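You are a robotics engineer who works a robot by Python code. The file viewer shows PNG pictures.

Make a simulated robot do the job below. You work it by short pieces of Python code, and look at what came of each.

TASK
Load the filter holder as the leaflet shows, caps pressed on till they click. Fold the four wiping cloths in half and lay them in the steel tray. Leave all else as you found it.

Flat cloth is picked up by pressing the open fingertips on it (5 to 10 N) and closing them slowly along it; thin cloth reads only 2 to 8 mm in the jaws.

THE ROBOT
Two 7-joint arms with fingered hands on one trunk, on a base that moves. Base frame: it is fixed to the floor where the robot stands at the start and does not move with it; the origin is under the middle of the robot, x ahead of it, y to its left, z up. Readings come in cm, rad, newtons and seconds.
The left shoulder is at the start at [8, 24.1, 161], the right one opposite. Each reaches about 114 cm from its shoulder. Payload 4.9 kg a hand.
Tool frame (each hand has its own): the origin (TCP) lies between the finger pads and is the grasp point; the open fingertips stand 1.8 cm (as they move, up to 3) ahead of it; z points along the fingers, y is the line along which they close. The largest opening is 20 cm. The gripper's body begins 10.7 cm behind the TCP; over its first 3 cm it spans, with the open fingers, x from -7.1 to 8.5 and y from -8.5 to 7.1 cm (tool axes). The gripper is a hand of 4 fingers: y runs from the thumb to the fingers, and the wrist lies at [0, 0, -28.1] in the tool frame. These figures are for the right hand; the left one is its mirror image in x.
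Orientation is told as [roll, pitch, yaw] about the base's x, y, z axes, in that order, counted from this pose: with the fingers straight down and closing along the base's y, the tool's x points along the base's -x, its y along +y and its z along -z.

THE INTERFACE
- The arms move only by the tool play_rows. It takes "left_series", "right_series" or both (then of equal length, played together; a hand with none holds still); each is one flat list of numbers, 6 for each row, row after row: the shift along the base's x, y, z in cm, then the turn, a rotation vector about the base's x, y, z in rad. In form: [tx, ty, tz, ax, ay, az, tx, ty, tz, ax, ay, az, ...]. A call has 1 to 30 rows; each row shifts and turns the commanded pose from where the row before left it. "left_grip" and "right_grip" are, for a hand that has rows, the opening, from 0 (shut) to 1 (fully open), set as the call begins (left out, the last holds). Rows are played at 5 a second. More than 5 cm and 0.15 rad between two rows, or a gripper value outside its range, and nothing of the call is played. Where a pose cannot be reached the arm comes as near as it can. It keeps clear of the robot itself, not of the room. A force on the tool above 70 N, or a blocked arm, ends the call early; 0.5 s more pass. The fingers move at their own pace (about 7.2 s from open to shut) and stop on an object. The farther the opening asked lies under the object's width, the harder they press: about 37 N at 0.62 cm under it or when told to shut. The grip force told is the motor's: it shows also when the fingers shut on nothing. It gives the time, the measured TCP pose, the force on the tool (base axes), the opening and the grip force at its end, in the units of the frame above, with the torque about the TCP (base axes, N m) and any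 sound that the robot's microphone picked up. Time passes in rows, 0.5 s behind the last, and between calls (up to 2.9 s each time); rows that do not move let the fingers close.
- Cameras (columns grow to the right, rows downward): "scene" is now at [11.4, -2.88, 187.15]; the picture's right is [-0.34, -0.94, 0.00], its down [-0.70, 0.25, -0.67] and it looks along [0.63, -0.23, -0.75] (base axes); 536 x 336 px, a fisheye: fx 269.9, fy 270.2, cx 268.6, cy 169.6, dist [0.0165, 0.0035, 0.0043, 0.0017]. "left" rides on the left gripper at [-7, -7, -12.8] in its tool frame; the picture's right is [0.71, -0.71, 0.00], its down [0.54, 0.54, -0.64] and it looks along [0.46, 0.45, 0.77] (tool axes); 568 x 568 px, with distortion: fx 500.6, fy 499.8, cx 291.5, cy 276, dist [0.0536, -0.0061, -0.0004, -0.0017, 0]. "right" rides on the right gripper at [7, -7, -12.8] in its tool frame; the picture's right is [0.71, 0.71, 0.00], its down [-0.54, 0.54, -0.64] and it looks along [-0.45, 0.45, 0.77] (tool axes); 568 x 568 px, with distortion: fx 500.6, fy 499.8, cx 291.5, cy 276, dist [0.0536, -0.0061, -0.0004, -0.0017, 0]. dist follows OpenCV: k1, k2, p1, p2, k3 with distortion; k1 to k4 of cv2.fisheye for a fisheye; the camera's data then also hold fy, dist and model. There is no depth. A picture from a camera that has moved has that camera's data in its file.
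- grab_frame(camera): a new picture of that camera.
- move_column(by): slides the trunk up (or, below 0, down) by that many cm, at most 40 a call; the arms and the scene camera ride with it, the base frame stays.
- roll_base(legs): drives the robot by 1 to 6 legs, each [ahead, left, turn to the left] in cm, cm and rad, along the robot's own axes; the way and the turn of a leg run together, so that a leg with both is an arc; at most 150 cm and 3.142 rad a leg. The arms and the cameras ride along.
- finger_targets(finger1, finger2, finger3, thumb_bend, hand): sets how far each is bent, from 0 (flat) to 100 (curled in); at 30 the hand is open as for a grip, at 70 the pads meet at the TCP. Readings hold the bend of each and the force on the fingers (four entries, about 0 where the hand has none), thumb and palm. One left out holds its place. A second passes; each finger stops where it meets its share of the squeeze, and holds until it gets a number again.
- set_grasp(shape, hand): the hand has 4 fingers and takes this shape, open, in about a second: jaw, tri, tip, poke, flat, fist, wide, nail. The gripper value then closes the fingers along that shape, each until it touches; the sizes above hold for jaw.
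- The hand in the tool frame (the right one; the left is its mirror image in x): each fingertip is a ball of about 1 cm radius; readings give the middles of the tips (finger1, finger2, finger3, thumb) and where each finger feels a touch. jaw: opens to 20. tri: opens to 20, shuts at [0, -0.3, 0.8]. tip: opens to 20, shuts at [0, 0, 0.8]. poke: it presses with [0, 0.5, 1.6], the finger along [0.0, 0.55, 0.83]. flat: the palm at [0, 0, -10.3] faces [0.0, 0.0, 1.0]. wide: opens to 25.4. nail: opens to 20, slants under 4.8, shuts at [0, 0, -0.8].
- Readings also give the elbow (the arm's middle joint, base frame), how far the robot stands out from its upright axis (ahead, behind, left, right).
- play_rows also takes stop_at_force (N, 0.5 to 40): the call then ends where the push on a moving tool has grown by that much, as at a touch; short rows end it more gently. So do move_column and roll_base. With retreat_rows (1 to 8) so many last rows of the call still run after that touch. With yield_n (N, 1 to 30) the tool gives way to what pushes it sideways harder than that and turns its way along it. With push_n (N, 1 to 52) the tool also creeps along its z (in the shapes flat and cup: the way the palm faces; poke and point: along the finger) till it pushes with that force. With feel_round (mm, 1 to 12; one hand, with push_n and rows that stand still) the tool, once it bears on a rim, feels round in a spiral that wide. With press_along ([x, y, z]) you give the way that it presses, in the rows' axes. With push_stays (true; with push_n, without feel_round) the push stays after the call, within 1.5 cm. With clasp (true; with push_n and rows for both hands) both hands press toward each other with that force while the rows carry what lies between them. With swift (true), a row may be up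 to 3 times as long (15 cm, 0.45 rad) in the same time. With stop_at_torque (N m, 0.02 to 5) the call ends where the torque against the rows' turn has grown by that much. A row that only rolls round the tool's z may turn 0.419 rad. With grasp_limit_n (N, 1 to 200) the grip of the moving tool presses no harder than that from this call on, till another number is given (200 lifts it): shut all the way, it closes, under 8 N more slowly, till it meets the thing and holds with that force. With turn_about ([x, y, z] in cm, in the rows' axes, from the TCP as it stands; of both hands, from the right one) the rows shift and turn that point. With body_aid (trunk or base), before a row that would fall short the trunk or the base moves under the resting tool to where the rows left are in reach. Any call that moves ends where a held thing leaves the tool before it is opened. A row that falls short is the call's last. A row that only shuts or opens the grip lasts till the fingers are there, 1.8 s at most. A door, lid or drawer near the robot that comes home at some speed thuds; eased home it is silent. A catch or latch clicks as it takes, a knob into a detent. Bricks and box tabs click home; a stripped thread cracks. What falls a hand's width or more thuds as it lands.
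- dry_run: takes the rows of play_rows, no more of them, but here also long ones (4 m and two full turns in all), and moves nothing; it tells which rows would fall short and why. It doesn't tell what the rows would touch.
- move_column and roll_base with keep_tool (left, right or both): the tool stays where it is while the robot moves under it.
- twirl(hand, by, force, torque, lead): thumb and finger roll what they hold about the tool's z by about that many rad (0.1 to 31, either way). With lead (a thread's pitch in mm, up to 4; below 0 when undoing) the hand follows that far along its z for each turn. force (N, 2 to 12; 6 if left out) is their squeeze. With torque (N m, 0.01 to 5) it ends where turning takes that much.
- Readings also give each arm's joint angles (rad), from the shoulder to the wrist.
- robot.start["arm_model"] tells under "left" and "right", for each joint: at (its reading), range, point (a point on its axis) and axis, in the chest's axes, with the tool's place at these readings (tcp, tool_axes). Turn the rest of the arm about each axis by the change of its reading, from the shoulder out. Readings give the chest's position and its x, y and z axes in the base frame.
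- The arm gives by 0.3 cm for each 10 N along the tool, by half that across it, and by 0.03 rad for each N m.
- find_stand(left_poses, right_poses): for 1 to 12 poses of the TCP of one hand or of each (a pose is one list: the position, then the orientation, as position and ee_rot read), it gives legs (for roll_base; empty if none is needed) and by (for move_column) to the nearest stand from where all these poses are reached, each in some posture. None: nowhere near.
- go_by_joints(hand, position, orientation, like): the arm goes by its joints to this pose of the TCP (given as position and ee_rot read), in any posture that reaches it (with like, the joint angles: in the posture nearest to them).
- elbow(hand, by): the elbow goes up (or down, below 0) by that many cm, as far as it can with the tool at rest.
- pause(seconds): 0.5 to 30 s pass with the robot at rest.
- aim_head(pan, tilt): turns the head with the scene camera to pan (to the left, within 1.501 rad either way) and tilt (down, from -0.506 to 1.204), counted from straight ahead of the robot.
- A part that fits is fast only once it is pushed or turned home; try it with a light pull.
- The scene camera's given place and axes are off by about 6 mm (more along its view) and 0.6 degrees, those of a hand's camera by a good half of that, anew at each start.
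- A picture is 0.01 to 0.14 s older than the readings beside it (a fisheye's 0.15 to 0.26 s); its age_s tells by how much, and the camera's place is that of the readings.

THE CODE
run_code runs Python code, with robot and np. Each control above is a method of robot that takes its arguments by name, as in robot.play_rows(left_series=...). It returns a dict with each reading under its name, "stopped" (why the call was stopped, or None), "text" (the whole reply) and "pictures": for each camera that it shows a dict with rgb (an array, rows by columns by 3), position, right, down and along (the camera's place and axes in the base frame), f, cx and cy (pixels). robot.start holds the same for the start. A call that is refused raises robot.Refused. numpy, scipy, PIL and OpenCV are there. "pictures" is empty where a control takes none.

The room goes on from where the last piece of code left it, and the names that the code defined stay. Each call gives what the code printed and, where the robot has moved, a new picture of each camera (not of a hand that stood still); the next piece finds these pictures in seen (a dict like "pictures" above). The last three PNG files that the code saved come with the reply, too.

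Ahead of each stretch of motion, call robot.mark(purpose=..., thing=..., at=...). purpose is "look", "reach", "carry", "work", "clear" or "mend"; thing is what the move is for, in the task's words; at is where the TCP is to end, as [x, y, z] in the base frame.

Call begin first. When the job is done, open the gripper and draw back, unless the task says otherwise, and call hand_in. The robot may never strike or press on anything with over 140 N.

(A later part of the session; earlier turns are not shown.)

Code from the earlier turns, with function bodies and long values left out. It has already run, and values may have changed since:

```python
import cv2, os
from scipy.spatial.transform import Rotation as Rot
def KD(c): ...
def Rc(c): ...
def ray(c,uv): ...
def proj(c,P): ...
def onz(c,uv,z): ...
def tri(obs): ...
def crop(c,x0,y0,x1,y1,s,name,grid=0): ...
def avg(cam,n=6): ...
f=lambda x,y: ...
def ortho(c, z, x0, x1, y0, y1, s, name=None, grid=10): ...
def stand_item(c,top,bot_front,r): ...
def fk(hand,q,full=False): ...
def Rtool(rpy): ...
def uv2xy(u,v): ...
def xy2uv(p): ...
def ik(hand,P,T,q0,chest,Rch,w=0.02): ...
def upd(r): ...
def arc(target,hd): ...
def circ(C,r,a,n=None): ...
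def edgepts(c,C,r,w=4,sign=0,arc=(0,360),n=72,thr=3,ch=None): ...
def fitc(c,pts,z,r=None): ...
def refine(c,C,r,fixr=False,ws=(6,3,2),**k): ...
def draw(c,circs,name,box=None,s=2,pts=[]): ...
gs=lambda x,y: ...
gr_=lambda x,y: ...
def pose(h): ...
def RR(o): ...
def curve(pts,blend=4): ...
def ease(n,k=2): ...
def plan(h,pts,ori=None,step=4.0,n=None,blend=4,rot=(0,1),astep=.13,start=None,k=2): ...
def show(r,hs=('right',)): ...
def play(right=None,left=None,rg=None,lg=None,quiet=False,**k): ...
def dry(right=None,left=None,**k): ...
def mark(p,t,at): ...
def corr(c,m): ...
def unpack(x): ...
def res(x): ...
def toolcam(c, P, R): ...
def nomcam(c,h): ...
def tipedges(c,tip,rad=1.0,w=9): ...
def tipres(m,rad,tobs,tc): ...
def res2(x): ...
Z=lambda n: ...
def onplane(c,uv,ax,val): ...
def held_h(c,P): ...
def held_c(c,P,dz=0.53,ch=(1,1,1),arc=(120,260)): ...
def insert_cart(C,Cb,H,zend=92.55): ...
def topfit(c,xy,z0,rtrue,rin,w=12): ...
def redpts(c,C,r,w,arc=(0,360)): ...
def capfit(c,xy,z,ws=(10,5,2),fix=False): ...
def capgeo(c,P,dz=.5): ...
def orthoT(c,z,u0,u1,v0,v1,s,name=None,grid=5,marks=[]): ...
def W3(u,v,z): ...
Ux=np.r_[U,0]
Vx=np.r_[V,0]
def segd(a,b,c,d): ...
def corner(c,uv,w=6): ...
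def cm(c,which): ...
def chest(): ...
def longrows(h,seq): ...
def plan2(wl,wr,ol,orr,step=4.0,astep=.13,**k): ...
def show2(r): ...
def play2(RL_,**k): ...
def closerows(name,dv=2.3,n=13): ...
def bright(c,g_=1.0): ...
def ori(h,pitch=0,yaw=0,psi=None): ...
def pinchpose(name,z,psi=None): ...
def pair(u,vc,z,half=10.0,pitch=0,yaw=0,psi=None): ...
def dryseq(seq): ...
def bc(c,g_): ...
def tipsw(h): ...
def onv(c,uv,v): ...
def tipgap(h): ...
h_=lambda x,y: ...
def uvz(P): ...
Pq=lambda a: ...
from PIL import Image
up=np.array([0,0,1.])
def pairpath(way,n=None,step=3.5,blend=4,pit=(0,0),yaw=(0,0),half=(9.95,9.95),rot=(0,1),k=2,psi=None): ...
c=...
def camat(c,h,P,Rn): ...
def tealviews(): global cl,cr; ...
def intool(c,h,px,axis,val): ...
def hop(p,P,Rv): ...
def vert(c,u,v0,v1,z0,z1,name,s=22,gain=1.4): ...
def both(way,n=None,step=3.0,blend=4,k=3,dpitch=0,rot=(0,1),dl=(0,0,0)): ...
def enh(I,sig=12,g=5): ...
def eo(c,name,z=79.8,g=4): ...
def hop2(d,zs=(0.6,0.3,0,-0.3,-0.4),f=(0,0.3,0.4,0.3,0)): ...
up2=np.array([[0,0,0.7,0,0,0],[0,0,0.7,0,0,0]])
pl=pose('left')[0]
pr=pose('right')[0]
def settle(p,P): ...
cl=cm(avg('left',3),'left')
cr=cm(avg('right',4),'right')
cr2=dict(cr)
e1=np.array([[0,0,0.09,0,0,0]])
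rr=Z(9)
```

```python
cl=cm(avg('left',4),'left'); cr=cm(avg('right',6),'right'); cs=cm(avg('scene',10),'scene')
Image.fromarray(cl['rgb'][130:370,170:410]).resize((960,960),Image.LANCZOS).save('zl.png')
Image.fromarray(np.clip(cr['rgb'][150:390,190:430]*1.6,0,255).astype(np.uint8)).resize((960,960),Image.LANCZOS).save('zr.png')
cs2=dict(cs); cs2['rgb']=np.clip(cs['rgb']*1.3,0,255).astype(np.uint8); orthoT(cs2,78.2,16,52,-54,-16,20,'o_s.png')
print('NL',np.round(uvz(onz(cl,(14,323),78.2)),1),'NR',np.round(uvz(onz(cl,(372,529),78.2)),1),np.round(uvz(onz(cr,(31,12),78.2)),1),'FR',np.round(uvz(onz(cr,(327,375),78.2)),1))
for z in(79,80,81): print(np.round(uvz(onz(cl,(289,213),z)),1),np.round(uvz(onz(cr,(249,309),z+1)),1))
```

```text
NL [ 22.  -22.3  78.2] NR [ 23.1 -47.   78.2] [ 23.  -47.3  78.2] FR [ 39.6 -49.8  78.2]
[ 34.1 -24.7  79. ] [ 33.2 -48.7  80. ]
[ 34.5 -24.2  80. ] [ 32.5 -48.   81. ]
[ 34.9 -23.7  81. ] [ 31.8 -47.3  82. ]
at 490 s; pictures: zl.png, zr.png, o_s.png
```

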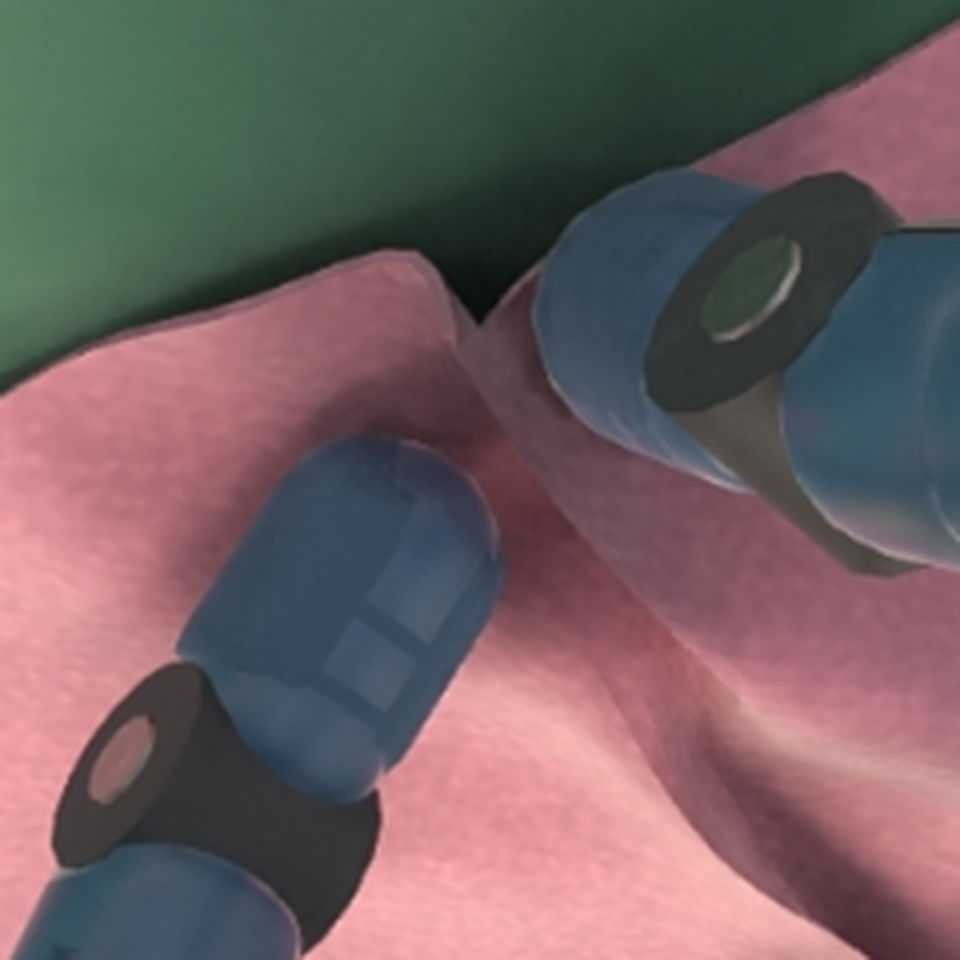

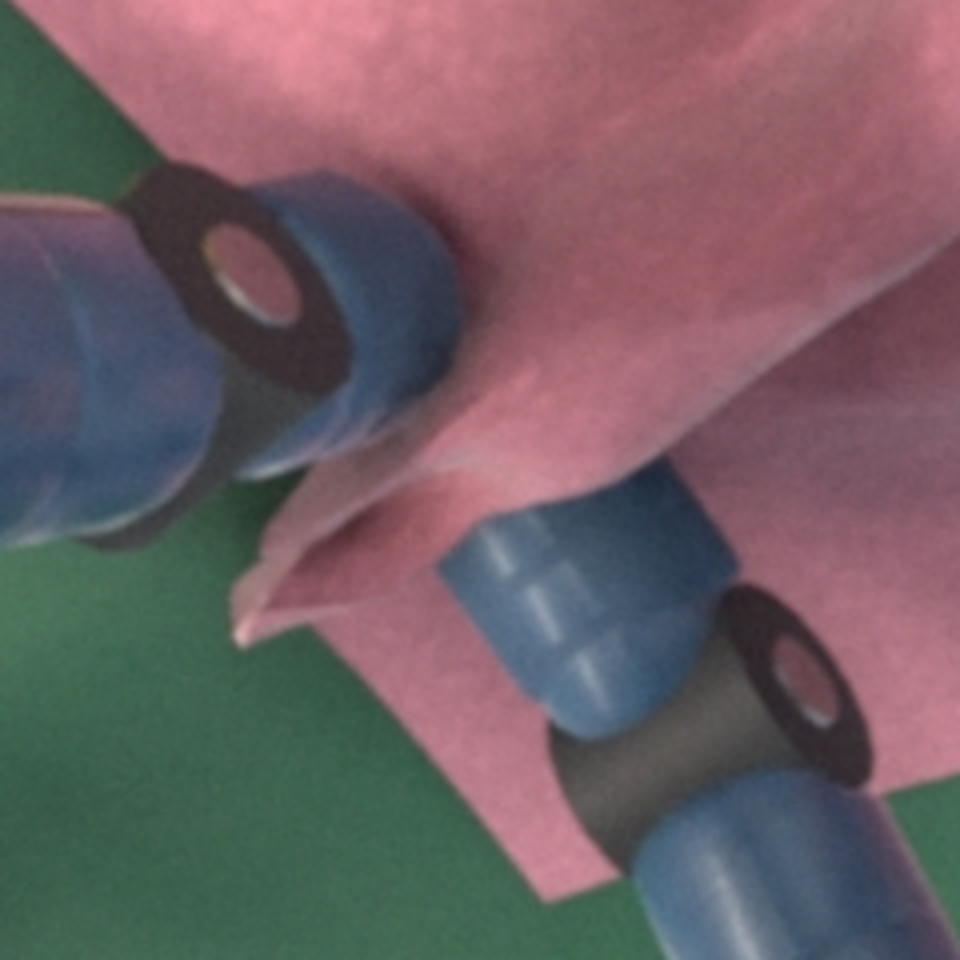

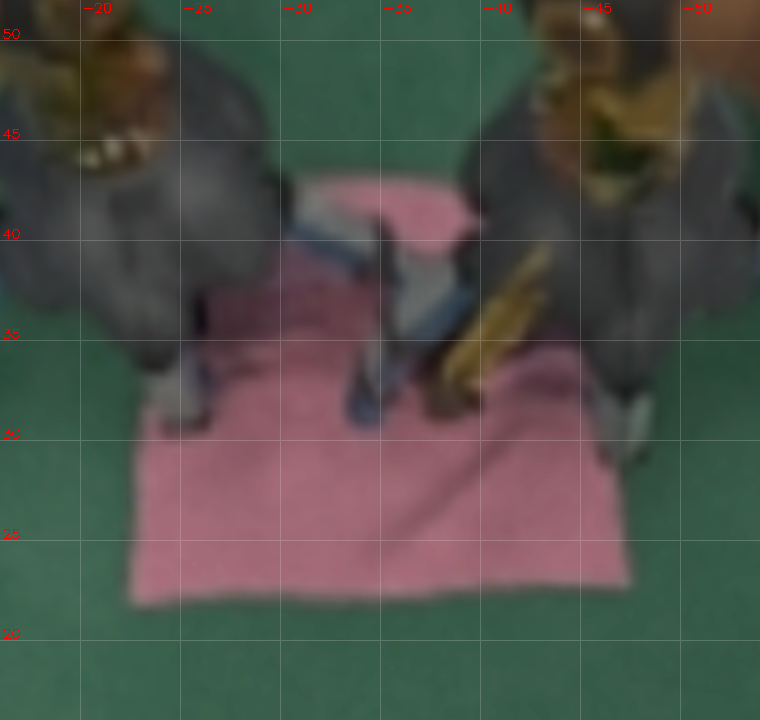

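```python
r=play2((Z(6),Z(6)),rg=0,lg=0,grasp_limit_n=7)
print(tipgap('left'),tipgap('right'))
if r['stopped'] is None and tipgap('left')>1.75:
    e=np.diff(ease(6,2))[:,None]
    r=play2((e*np.array([0,0,4.5,0,0,0]),e*np.array([0,0,6.5,0,0,0])))
for h in('left','right'): print(h,tipgap(h),np.round([uvz(t) for t in tipsw(h)[[1,3]]],2).tolist())
```

```text
t 492.5 stopped: None
  left uv [ 33.56 -25.78] z 80.32 F [-1.5, -0.2, 8.5] open 0.0 grip 6.8 ff [0.0, 2.5, 0.0, 0.0, 3.0, 0.0] 
     tips [[-11.7, 0.02, 0.55], [0.02, 0.95, 1.22], [11.84, -0.04, 0.56], [-0.01, -1.02, 1.14]] touch [None, [0.09, 1.12, 2.3], None, [-0.16, -1.33, 2.36]] q [ 0.83  1.01 -1.96  1.67  0.95 -1.3  -1.99]
  right uv [ 32.38 -46.04] z 80.01 F [2.0, 0.2, 1.1] open 1.58 grip 7.0 ff [0.0, 0.0, 0.0, 0.0, 0.1, 0.1] 
     tips [[11.64, -0.05, 0.56], [0.01, 0.98, 0.43], [-11.47, -0.04, 0.58], [0.04, -1.1, 0.54]] touch None q [ 0.57  0.86 -1.77  1.58  0.85 -1.42  1.02]
1.971851921418036 2.083122656014283
t 494.1 stopped: None
  left uv [ 33.59 -25.73] z 86.52 F [-1.5, -0.6, 0.9] open 0.0 grip 7.2 ff [0.1, 0.0, 0.0, 0.1, 0.1, 0.0] 
     tips [[-11.54, 0.02, 0.61], [0.02, 0.95, 1.22], [11.5, -0.09, 0.6], [-0.01, -1.02, 1.14]] touch None q [ 0.86  1.08 -1.91  1.79  1.   -1.39 -1.95]
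  right uv [ 32.34 -46.03] z 84.52 F [-0.1, 0.0, -0.7] open 1.58 grip 6.9 ff [0.0, 0.0, 0.0, 0.0, 0.0, 0.1] 
     tips [[11.64, -0.05, 0.56], [0.01, 0.98, 0.43], [-11.47, -0.04, 0.58], [0.04, -1.1, 0.54]] touch None q [ 0.59  0.89 -1.74  1.68  0.87 -1.51  1.05]
left 1.971851921418036 [[32.65, -25.86, 85.3], [34.6, -25.6, 85.38]]
right 2.083122656014283 [[33.31, -45.9, 84.09], [31.24, -46.13, 83.98]]
at 494 s; pictures: scene, right, left
```

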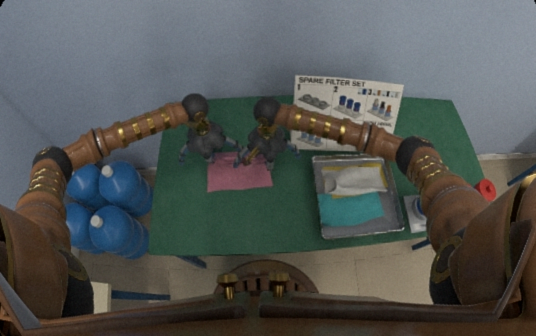

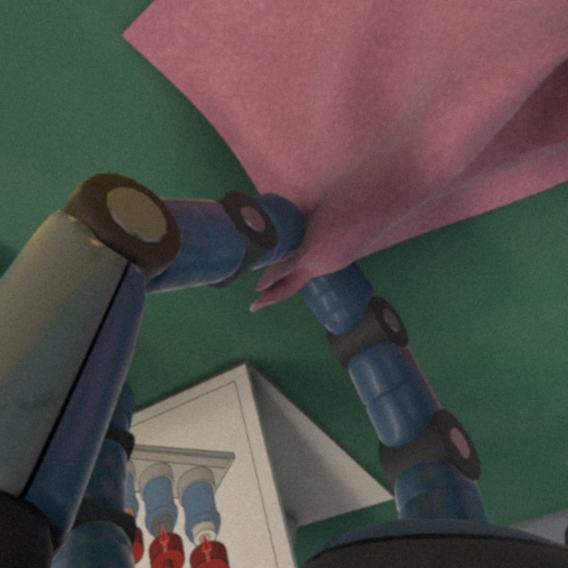

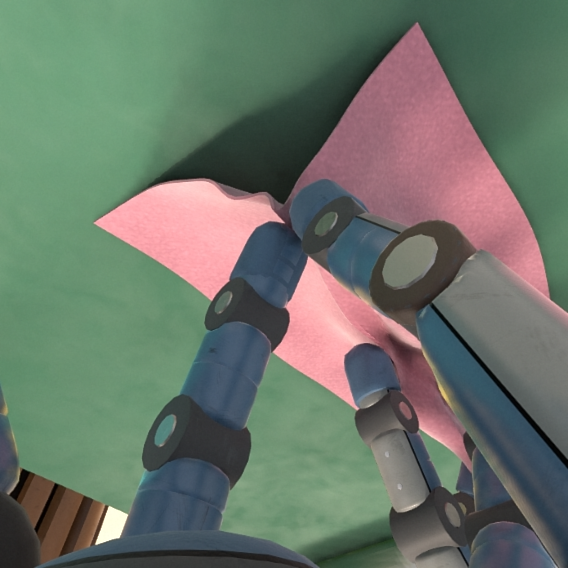

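```python
import inspect
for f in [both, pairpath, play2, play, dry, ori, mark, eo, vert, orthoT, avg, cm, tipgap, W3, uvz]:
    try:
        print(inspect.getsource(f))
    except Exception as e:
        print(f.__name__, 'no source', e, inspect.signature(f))
for h in ['left','right']:
    print(h, pose(h), uvz(pose(h)[0]) if True else '', tipgap(h))
c=avg('scene',4); cm(c,'s.png')
```

```text
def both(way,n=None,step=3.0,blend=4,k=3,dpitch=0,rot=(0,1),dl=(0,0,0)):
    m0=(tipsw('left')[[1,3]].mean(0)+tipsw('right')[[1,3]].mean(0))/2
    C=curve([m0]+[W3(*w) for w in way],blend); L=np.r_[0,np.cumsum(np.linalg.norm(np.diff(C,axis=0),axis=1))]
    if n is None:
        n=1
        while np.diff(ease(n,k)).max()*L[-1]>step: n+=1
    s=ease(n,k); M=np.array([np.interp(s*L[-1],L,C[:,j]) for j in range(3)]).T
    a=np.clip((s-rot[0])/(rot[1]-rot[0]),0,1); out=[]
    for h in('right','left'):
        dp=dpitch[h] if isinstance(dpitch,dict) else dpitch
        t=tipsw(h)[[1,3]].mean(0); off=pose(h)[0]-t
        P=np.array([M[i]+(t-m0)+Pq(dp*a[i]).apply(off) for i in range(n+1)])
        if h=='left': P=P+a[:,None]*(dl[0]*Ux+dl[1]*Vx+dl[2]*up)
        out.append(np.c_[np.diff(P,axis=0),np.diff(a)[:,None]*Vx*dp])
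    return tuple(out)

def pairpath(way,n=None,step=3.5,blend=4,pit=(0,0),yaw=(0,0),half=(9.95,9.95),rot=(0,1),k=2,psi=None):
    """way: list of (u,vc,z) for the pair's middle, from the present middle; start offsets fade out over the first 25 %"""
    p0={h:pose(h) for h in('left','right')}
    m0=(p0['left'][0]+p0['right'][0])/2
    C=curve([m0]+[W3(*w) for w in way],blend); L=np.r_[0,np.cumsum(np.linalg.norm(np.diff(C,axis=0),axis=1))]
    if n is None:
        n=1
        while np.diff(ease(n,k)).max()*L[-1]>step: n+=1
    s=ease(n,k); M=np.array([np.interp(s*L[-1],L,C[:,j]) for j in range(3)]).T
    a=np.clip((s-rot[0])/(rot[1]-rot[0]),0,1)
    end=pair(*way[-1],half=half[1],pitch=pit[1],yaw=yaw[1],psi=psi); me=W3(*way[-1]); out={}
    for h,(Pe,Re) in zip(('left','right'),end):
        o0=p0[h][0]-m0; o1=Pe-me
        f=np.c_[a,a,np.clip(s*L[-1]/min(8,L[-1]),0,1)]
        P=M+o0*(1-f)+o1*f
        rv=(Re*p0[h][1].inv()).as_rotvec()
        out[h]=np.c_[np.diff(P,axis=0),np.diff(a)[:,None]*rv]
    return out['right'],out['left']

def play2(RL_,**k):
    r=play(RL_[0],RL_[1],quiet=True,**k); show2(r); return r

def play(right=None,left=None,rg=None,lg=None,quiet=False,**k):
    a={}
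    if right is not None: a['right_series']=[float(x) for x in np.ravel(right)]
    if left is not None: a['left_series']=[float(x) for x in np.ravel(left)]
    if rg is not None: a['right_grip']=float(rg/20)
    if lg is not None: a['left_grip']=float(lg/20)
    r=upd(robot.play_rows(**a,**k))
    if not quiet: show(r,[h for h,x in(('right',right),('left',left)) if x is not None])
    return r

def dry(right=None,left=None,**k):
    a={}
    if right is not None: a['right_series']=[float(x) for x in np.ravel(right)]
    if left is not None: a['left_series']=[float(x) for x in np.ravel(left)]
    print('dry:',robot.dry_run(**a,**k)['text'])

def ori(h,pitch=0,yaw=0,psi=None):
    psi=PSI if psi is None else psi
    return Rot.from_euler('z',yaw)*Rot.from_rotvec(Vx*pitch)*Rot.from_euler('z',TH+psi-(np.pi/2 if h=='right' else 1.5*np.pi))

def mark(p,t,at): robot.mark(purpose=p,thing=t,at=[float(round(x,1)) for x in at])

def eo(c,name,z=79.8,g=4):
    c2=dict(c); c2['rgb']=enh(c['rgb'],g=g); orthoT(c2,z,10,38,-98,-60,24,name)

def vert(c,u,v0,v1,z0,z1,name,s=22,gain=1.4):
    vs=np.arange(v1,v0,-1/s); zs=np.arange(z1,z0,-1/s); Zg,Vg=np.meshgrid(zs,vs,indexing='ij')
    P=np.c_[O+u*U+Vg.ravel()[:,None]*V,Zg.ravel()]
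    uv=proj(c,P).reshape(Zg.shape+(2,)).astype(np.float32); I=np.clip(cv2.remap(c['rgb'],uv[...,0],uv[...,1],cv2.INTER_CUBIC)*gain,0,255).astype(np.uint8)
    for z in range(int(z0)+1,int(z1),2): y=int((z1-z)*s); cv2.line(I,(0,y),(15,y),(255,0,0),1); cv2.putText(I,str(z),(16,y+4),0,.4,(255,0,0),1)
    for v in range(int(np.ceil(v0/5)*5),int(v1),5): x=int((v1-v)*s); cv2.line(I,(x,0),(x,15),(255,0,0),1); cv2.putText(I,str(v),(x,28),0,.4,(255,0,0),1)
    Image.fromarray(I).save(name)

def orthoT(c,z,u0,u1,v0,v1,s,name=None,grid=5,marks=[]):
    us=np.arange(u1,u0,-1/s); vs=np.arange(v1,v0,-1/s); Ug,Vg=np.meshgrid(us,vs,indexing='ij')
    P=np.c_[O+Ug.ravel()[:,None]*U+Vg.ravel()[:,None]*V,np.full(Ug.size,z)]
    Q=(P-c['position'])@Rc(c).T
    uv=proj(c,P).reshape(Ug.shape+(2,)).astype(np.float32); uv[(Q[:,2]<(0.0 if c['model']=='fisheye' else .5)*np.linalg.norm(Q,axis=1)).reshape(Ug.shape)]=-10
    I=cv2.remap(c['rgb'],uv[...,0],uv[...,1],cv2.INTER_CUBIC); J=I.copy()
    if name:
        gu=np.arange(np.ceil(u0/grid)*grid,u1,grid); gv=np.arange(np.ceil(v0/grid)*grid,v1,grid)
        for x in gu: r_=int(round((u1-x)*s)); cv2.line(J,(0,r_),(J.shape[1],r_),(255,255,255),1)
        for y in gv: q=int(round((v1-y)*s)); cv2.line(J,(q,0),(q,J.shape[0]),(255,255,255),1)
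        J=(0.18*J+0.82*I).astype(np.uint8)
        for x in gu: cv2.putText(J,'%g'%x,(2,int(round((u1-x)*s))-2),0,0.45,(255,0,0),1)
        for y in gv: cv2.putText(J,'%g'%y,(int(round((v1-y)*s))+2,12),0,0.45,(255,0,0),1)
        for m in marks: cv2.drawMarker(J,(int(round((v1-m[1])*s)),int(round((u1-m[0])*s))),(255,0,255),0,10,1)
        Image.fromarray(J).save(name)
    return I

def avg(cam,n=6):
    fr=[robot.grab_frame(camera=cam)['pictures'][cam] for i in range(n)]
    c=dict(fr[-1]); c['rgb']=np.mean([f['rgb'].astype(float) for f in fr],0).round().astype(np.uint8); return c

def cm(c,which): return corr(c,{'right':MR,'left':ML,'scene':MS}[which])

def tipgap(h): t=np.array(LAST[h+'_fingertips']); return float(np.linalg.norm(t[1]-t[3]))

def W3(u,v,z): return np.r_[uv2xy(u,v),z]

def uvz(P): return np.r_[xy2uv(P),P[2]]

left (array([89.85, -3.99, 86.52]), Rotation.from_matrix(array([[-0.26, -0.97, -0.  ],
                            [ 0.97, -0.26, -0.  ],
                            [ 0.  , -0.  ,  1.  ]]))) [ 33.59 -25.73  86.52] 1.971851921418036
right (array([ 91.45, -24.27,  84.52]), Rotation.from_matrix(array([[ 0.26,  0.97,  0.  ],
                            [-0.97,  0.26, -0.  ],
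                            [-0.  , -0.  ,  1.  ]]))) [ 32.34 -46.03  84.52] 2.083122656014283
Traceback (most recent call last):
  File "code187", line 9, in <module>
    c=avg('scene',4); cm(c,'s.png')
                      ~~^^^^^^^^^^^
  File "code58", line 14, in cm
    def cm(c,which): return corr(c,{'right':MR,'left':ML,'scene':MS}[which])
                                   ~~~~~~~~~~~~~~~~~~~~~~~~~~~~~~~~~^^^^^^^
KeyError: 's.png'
at 494 s; pictures: none, as the robot has not moved
```

```python
c=cm(avg('scene',4),'scene'); Image.fromarray(c['rgb']).resize((1072,672),Image.LANCZOS).save('s.png')
orthoT(c,79,-5,55,-115,-5,9,'o.png')
cl=avg('left',3); cr=avg('right',3)
Image.fromarray(np.hstack([cl['rgb'],cr['rgb']])).save('h.png')
for h in ['left','right']:
    print(h, np.round([uvz(t) for t in tipsw(h)],1))
```

```text
left [[ 32.2 -14.3  85.9]
 [ 32.7 -25.9  85.3]
 [ 35.1 -37.1  85.9]
 [ 34.6 -25.6  85.4]]
right [[ 30.9 -34.5  84. ]
 [ 33.3 -45.9  84.1]
 [ 33.7 -57.4  83.9]
 [ 31.2 -46.1  84. ]]
at 494 s; pictures: s.png, o.png, h.png
```

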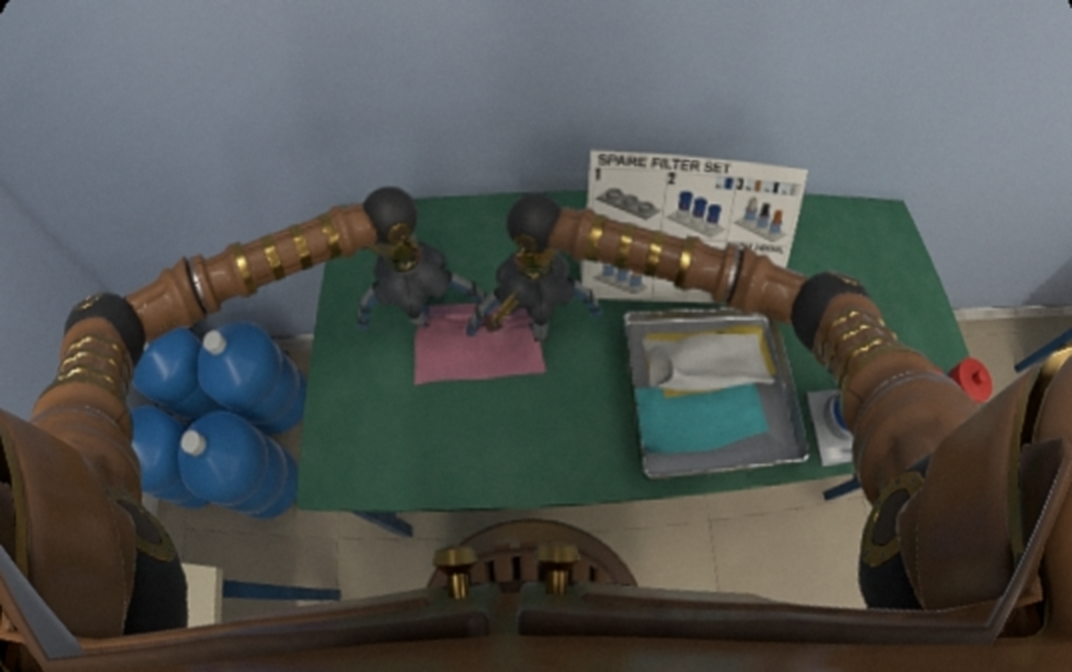

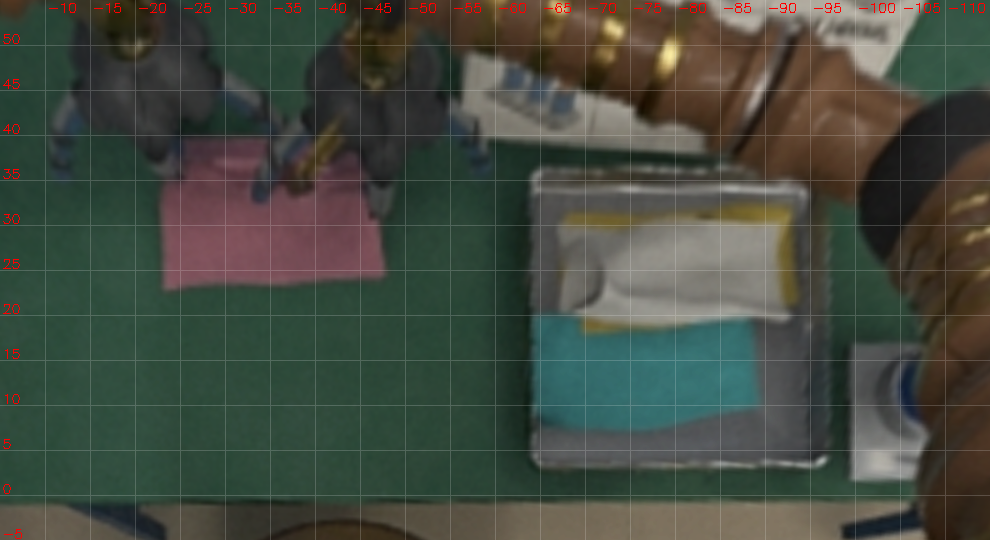

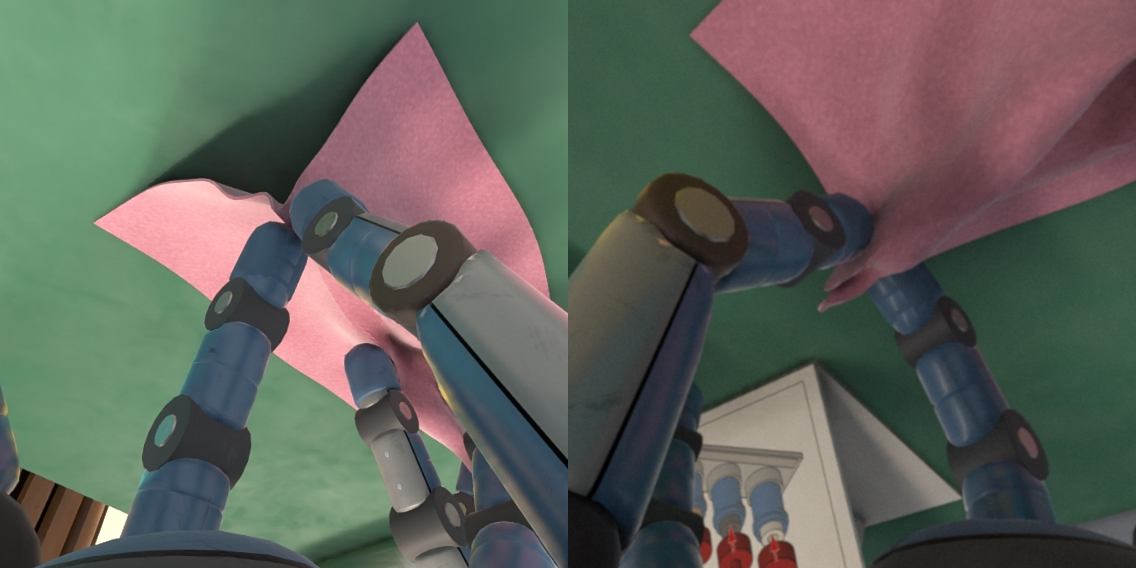

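```python
def tm(h): return tipsw(h)[[1,3]].mean(0)
def tiprows(h,T,Rs):
    """T: world points of the pinch for each row (first = now), Rs: extra rotations from the present orientation"""
    off=pose(h)[0]-tm(h)
    P=np.array([T[i]+Rs[i].apply(off) for i in range(len(T))])
    rv=np.array([(Rs[i+1]*Rs[i].inv()).as_rotvec() for i in range(len(T)-1)])
    return np.c_[np.diff(P,axis=0),rv]
def both2(way,n=None,step=3.0,blend=4,k=3,dpitch=0,dyaw=0,rot=(0,1),dl=(0,0,0)):
    m0=(tm('left')+tm('right'))/2
    C=curve([m0]+[W3(*w) for w in way],blend); L=np.r_[0,np.cumsum(np.linalg.norm(np.diff(C,axis=0),axis=1))]
    if n is None:
        n=1
        while np.diff(ease(n,k)).max()*L[-1]>step: n+=1
    s=ease(n,k); M=np.array([np.interp(s*L[-1],L,C[:,j]) for j in range(3)]).T
    a=np.clip((s-rot[0])/(rot[1]-rot[0]),0,1); out=[]
    d=dl[0]*Ux+dl[1]*Vx+dl[2]*up
    for h,sg in(('right',-.5),('left',.5)):
        T=M+(tm(h)-m0)+a[:,None]*d*sg
        Rs=[Pq(dpitch*x)*Rot.from_euler('z',dyaw*x) for x in a]
        out.append(tiprows(h,T,Rs))
    return tuple(out)
RL=both2([(32.0,-35.9,93),(27,-42,97.3),(22.5,-62,97.5),(22.0,-76.6,97.0)],step=3.0,blend=5,dpitch=-0.25,dyaw=0.068,rot=(0.08,0.7),dl=(-1.3,0,1.7))
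print(len(RL[0])); dry(*RL)
for h,r in zip(('right','left'),RL): print(h,uvz(pose(h)[0]+r[:,:3].sum(0)))
```

```text
21
dry: every row is in reach
left fingertips at the last pose, as now bent (base frame): [[80.2, -35.1, 98.5], [83.2, -46.3, 98.2], [87.5, -56.9, 99.5], [85.0, -45.7, 98.7]]
right fingertips at the last pose, as now bent (base frame): [[83.3, -55.1, 94.8], [87.9, -65.8, 95.8], [90.7, -77.0, 95.9], [86.0, -66.4, 95.2]]
right [ 21.92 -86.76  95.98]
left [ 21.7  -66.46  99.64]
at 494 s; pictures: scene
```

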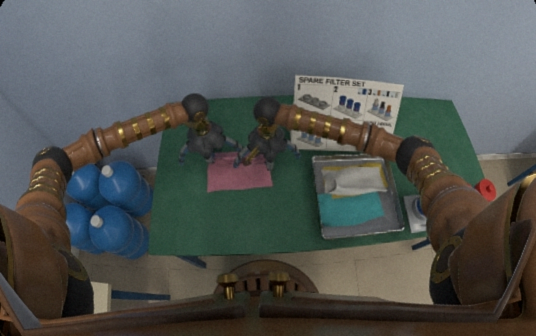

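```python
mark('carry','pink wiping cloth',W3(21.9,-86.8,96))
r=play2(RL)
print(tipgap('left'),tipgap('right'))
for h in ['left','right']: print(h,uvz(tm(h)))
c=cm(avg('scene',4),'scene'); Image.fromarray(c['rgb'][110:290,270:450]).resize((900,900),Image.LANCZOS).save('s.png')
cl=avg('left',3); cr=avg('right',3)
Image.fromarray(np.hstack([cl['rgb'],cr['rgb']])).save('h.png')
```

```text
t 499.5 stopped: None
  left uv [ 21.67 -66.49] z 99.64 F [-1.2, -0.5, 1.0] open 0.0 grip 7.3 ff [0.1, 0.2, 0.0, 0.0, 0.0, 0.1] 
     tips [[-11.54, 0.02, 0.61], [0.02, 0.95, 1.22], [11.5, -0.09, 0.6], [-0.01, -1.02, 1.14]] touch None q [-0.05  1.04 -1.56  1.79  0.8  -1.74 -1.18]
  right uv [ 21.94 -86.81] z 95.92 F [-0.8, -0.5, -0.4] open 1.58 grip 6.7 ff [0.1, 0.1, 0.1, 0.1, 0.0, 0.0] 
     tips [[11.54, 0.04, 0.6], [-0.01, 1.11, 0.45], [-11.47, -0.04, 0.58], [0.04, -1.1, 0.54]] touch None q [ 1.64  1.35 -2.08  2.25  0.88 -1.15  0.59]
1.971851921418036 2.212396890252741
left [ 22.   -66.49  98.51]
right [ 22.06 -86.79  95.44]
at 500 s; pictures: scene, right, left, s.png, h.png
```

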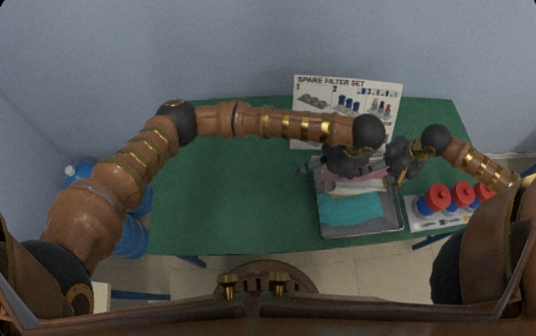

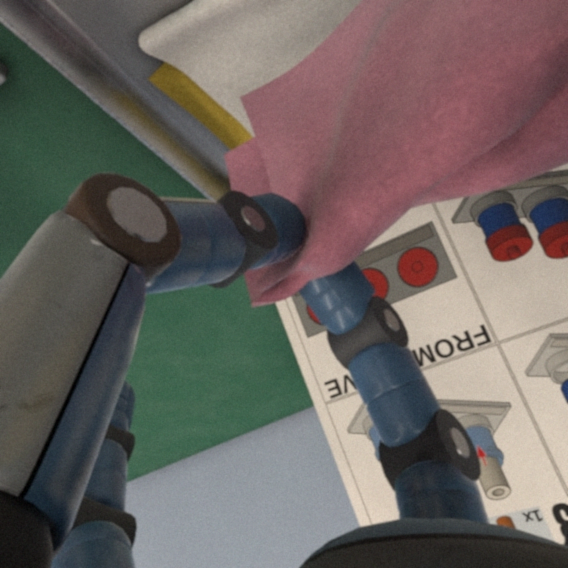

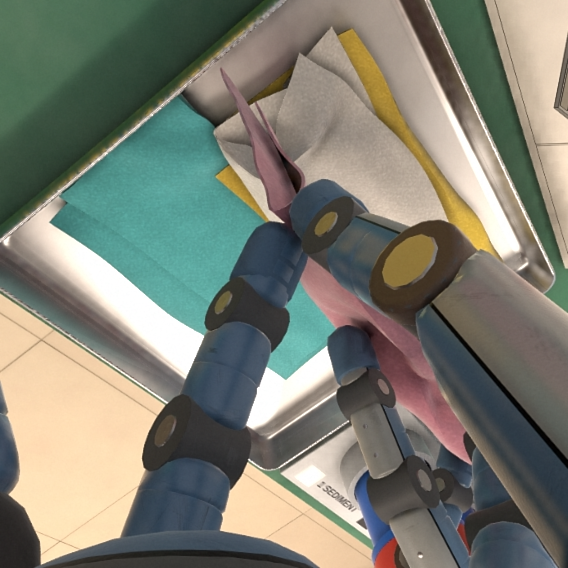

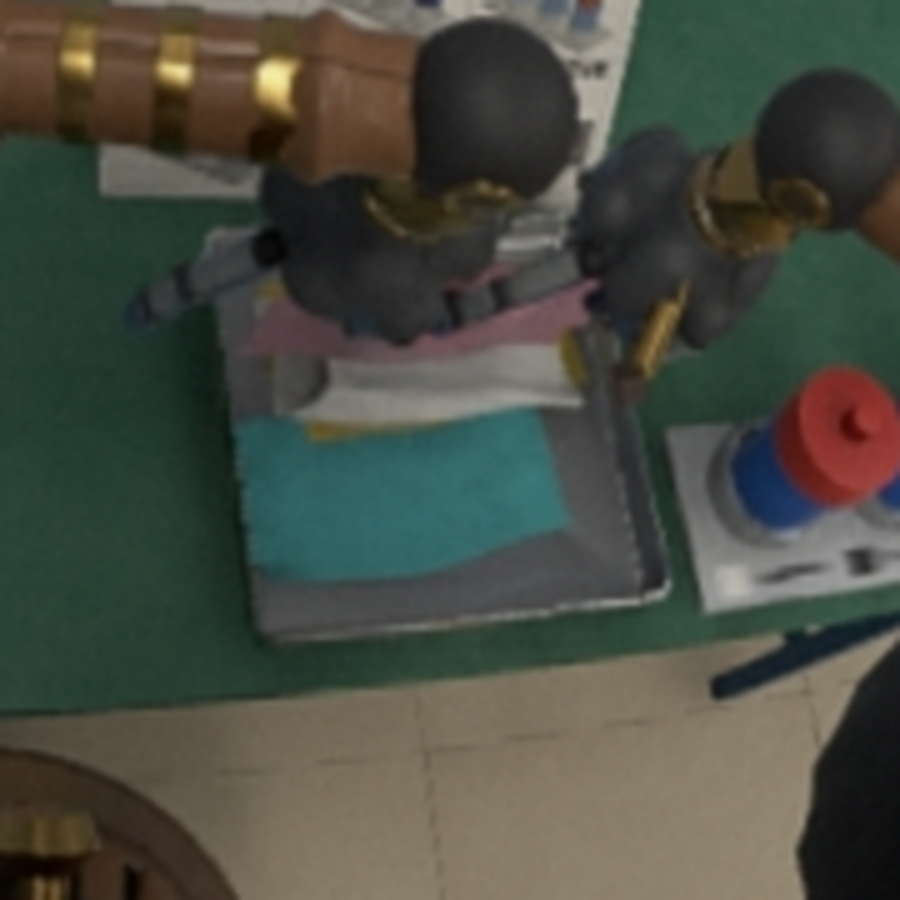

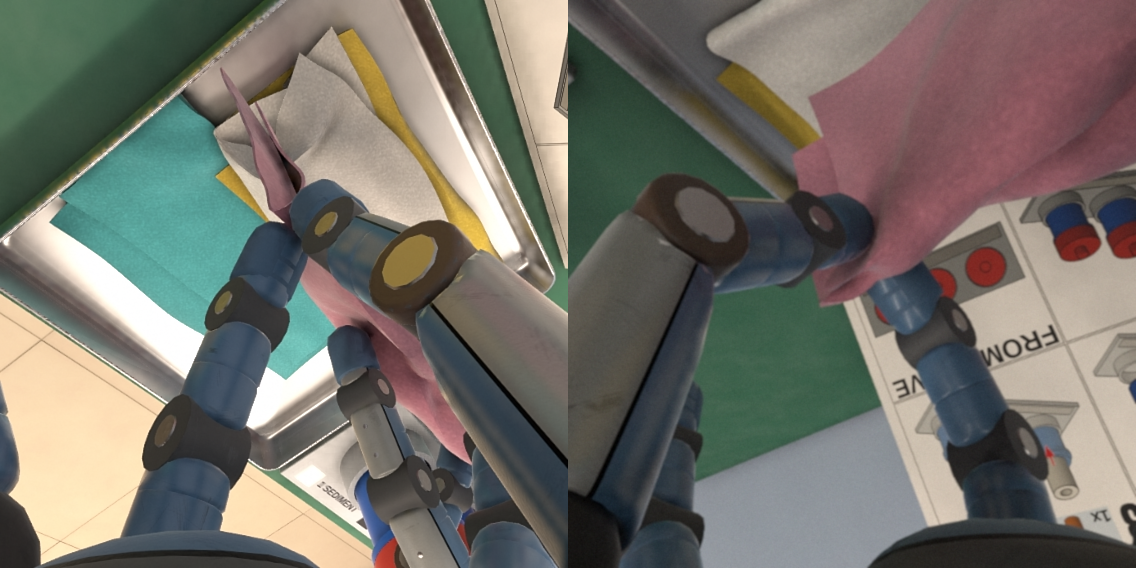

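```python
CL=cm(cl,'left'); CR=cm(cr,'right'); CS=c
def ray_tab(cam,px,zs):
    return np.round([uvz(onz(cam,px,z)) for z in zs],1)
try:
    print('L near',tri([(CL,(221,68)),(CS,(318-.4,180.4-.4))]))
    print('R near',tri([(CR,(243,97)),(CS,(387.6-.4,174-.4))]))
except Exception as e: print(e)
Image.fromarray(np.hstack([cv2.resize(cl['rgb'][40:260,180:400],None,fx=3,fy=3,interpolation=cv2.INTER_CUBIC),cv2.resize(cr['rgb'][60:340,170:450],(660,660),interpolation=cv2.INTER_CUBIC)])).save('h.png')
```

```text
L near (array([ 84.72, -43.05,  84.7 ]), [7.4, 1.0])
R near (array([ 83.  , -65.31,  94.88]), [49.0, 3.7])
at 500 s; pictures: h.png
```

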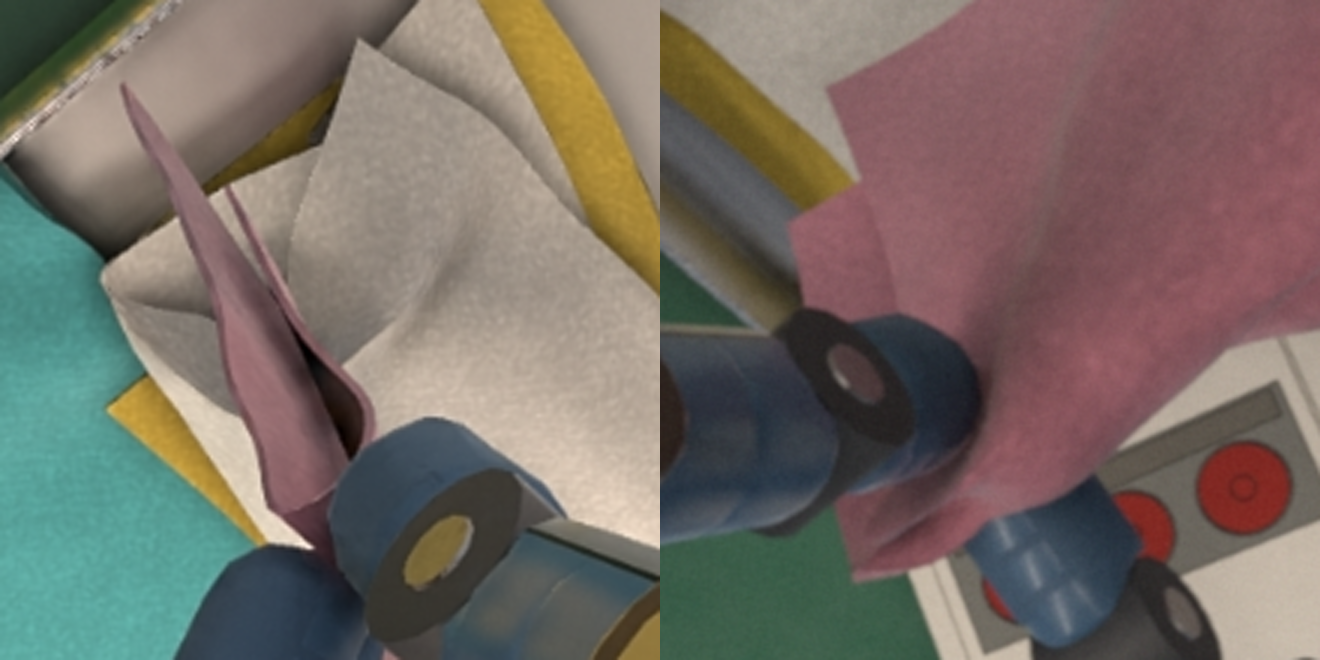

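```python
zs=[84,85,86,87,88,89,90]
for n,cam,px in [('Lnear',CL,(221,68)),('Lfar',CL,(256,103)),('Rnear',CR,(242,97)),('Rfar',CR,(226,154)),('Sleft',CS,(317.6,180)),('Sright',CS,(387.2,173.6))]:
    print(n,ray_tab(cam,px,zs).tolist())
print(uvz(CL['position']),uvz(CR['position']))
vert(CR,22,-95,-62,80,102,'v.png')
vert(CS,22,-95,-60,80,102,'v2.png')
```

```text
Lnear [[23.1, -63.5, 84.0], [23.1, -63.3, 85.0], [23.1, -63.1, 86.0], [23.2, -62.9, 87.0], [23.2, -62.7, 88.0], [23.2, -62.5, 89.0], [23.2, -62.4, 90.0]]
Lfar [[23.5, -66.0, 84.0], [23.5, -65.8, 85.0], [23.5, -65.5, 86.0], [23.5, -65.2, 87.0], [23.5, -65.0, 88.0], [23.5, -64.7, 89.0], [23.6, -64.4, 90.0]]
Rnear [[22.8, -88.4, 84.0], [22.3, -88.1, 85.0], [21.7, -87.8, 86.0], [21.2, -87.5, 87.0], [20.6, -87.1, 88.0], [20.1, -86.8, 89.0], [19.6, -86.5, 90.0]]
Rfar [[24.9, -91.2, 84.0], [24.3, -90.7, 85.0], [23.7, -90.3, 86.0], [23.0, -89.8, 87.0], [22.4, -89.4, 88.0], [21.7, -88.9, 89.0], [21.1, -88.5, 90.0]]
Sleft [[23.4, -64.2, 84.0], [22.9, -64.0, 85.0], [22.5, -63.8, 86.0], [22.0, -63.5, 87.0], [21.6, -63.3, 88.0], [21.2, -63.1, 89.0], [20.7, -62.8, 90.0]]
Sright [[24.5, -92.2, 84.0], [24.0, -91.7, 85.0], [23.6, -91.1, 86.0], [23.1, -90.6, 87.0], [22.6, -90.0, 88.0], [22.2, -89.5, 89.0], [21.7, -88.9, 90.0]]
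[ 23.87 -58.18 113.12] [ 10.81 -81.34 106.13]
at 500 s; pictures: v.png, v2.png
```

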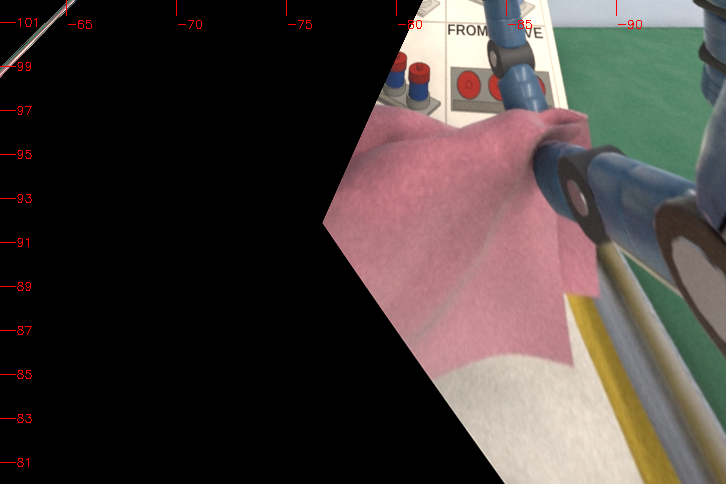

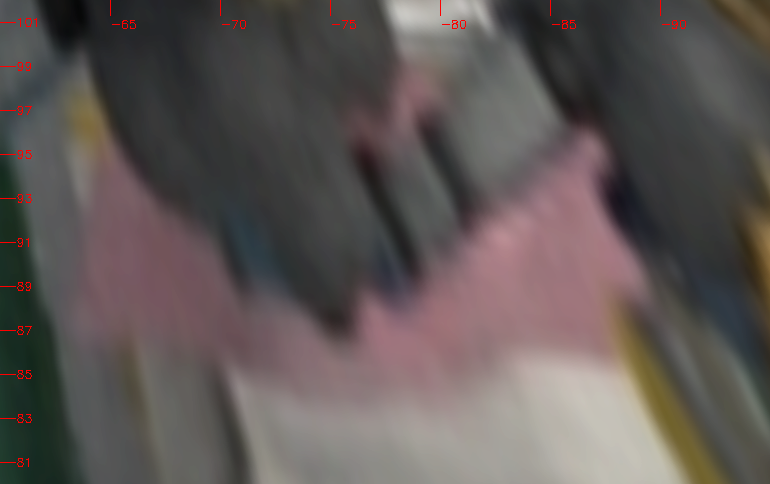

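```python
way=[(21.9,-77.9,94.6),(21.8,-78.2,93.3),(20.5,-78.2,91.0),(20.1,-78.2,89.6),(18.3,-78.2,87.8)]
RL=both2(way,step=1.0,blend=1.0,k=3,dyaw=0.03,rot=(0.7,1))
print(len(RL[0])); dry(*RL)
mark('work','pink wiping cloth',W3(18.2,-88.3,86.8))
r=play2(RL)
print(tipgap('left'),tipgap('right'))
for h in ['left','right']: print(h,uvz(tm(h)))
c=cm(avg('scene',4),'scene'); Image.fromarray(c['rgb'][110:290,270:450]).resize((900,900),Image.LANCZOS).save('s.png')
cl=avg('left',3); cr=avg('right',3)
Image.fromarray(np.hstack([cv2.resize(cl['rgb'][0:330,150:480],None,fx=2,fy=2,interpolation=cv2.INTER_CUBIC),cv2.resize(cr['rgb'][0:400,168:568],(660,660),interpolation=cv2.INTER_CUBIC)])).save('h.png')
```

```text
14
dry: every row is in reach
left fingertips at the last pose, as now bent (base frame): [[76.4, -37.3, 89.3], [79.7, -48.3, 89.0], [84.4, -58.8, 90.4], [81.5, -47.7, 89.5]]
right fingertips at the last pose, as now bent (base frame): [[79.5, -57.4, 85.7], [84.5, -67.8, 86.6], [87.5, -78.9, 86.7], [82.5, -68.5, 86.0]]
t 503.1 stopped: None
  left uv [ 17.96 -68.03] z 90.42 F [-0.9, -0.3, 1.0] open 0.0 grip 7.0 ff [0.0, 0.0, 0.0, 0.1, 0.0, 0.0] 
     tips [[-11.54, 0.02, 0.61], [0.02, 0.95, 1.22], [11.5, -0.09, 0.6], [-0.01, -1.02, 1.14]] touch None q [-0.12  0.95 -1.66  1.68  0.69 -1.64 -1.1 ]
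  right uv [ 18.21 -88.3 ] z 86.74 F [0.9, -1.5, 0.8] open 1.58 grip 7.0 ff [0.0, 0.0, 0.1, 0.0, 0.0, 0.0] 
     tips [[11.54, 0.04, 0.6], [-0.01, 1.11, 0.45], [-11.47, -0.04, 0.58], [0.04, -1.1, 0.54]] touch None q [ 1.72  1.27 -2.26  2.15  0.73 -1.02  0.51]
1.971851921418036 2.212396890252741
left [ 18.3  -68.02  89.29]
right [ 18.33 -88.28  86.26]
at 503 s; pictures: scene, right, left, s.png, h.png
```

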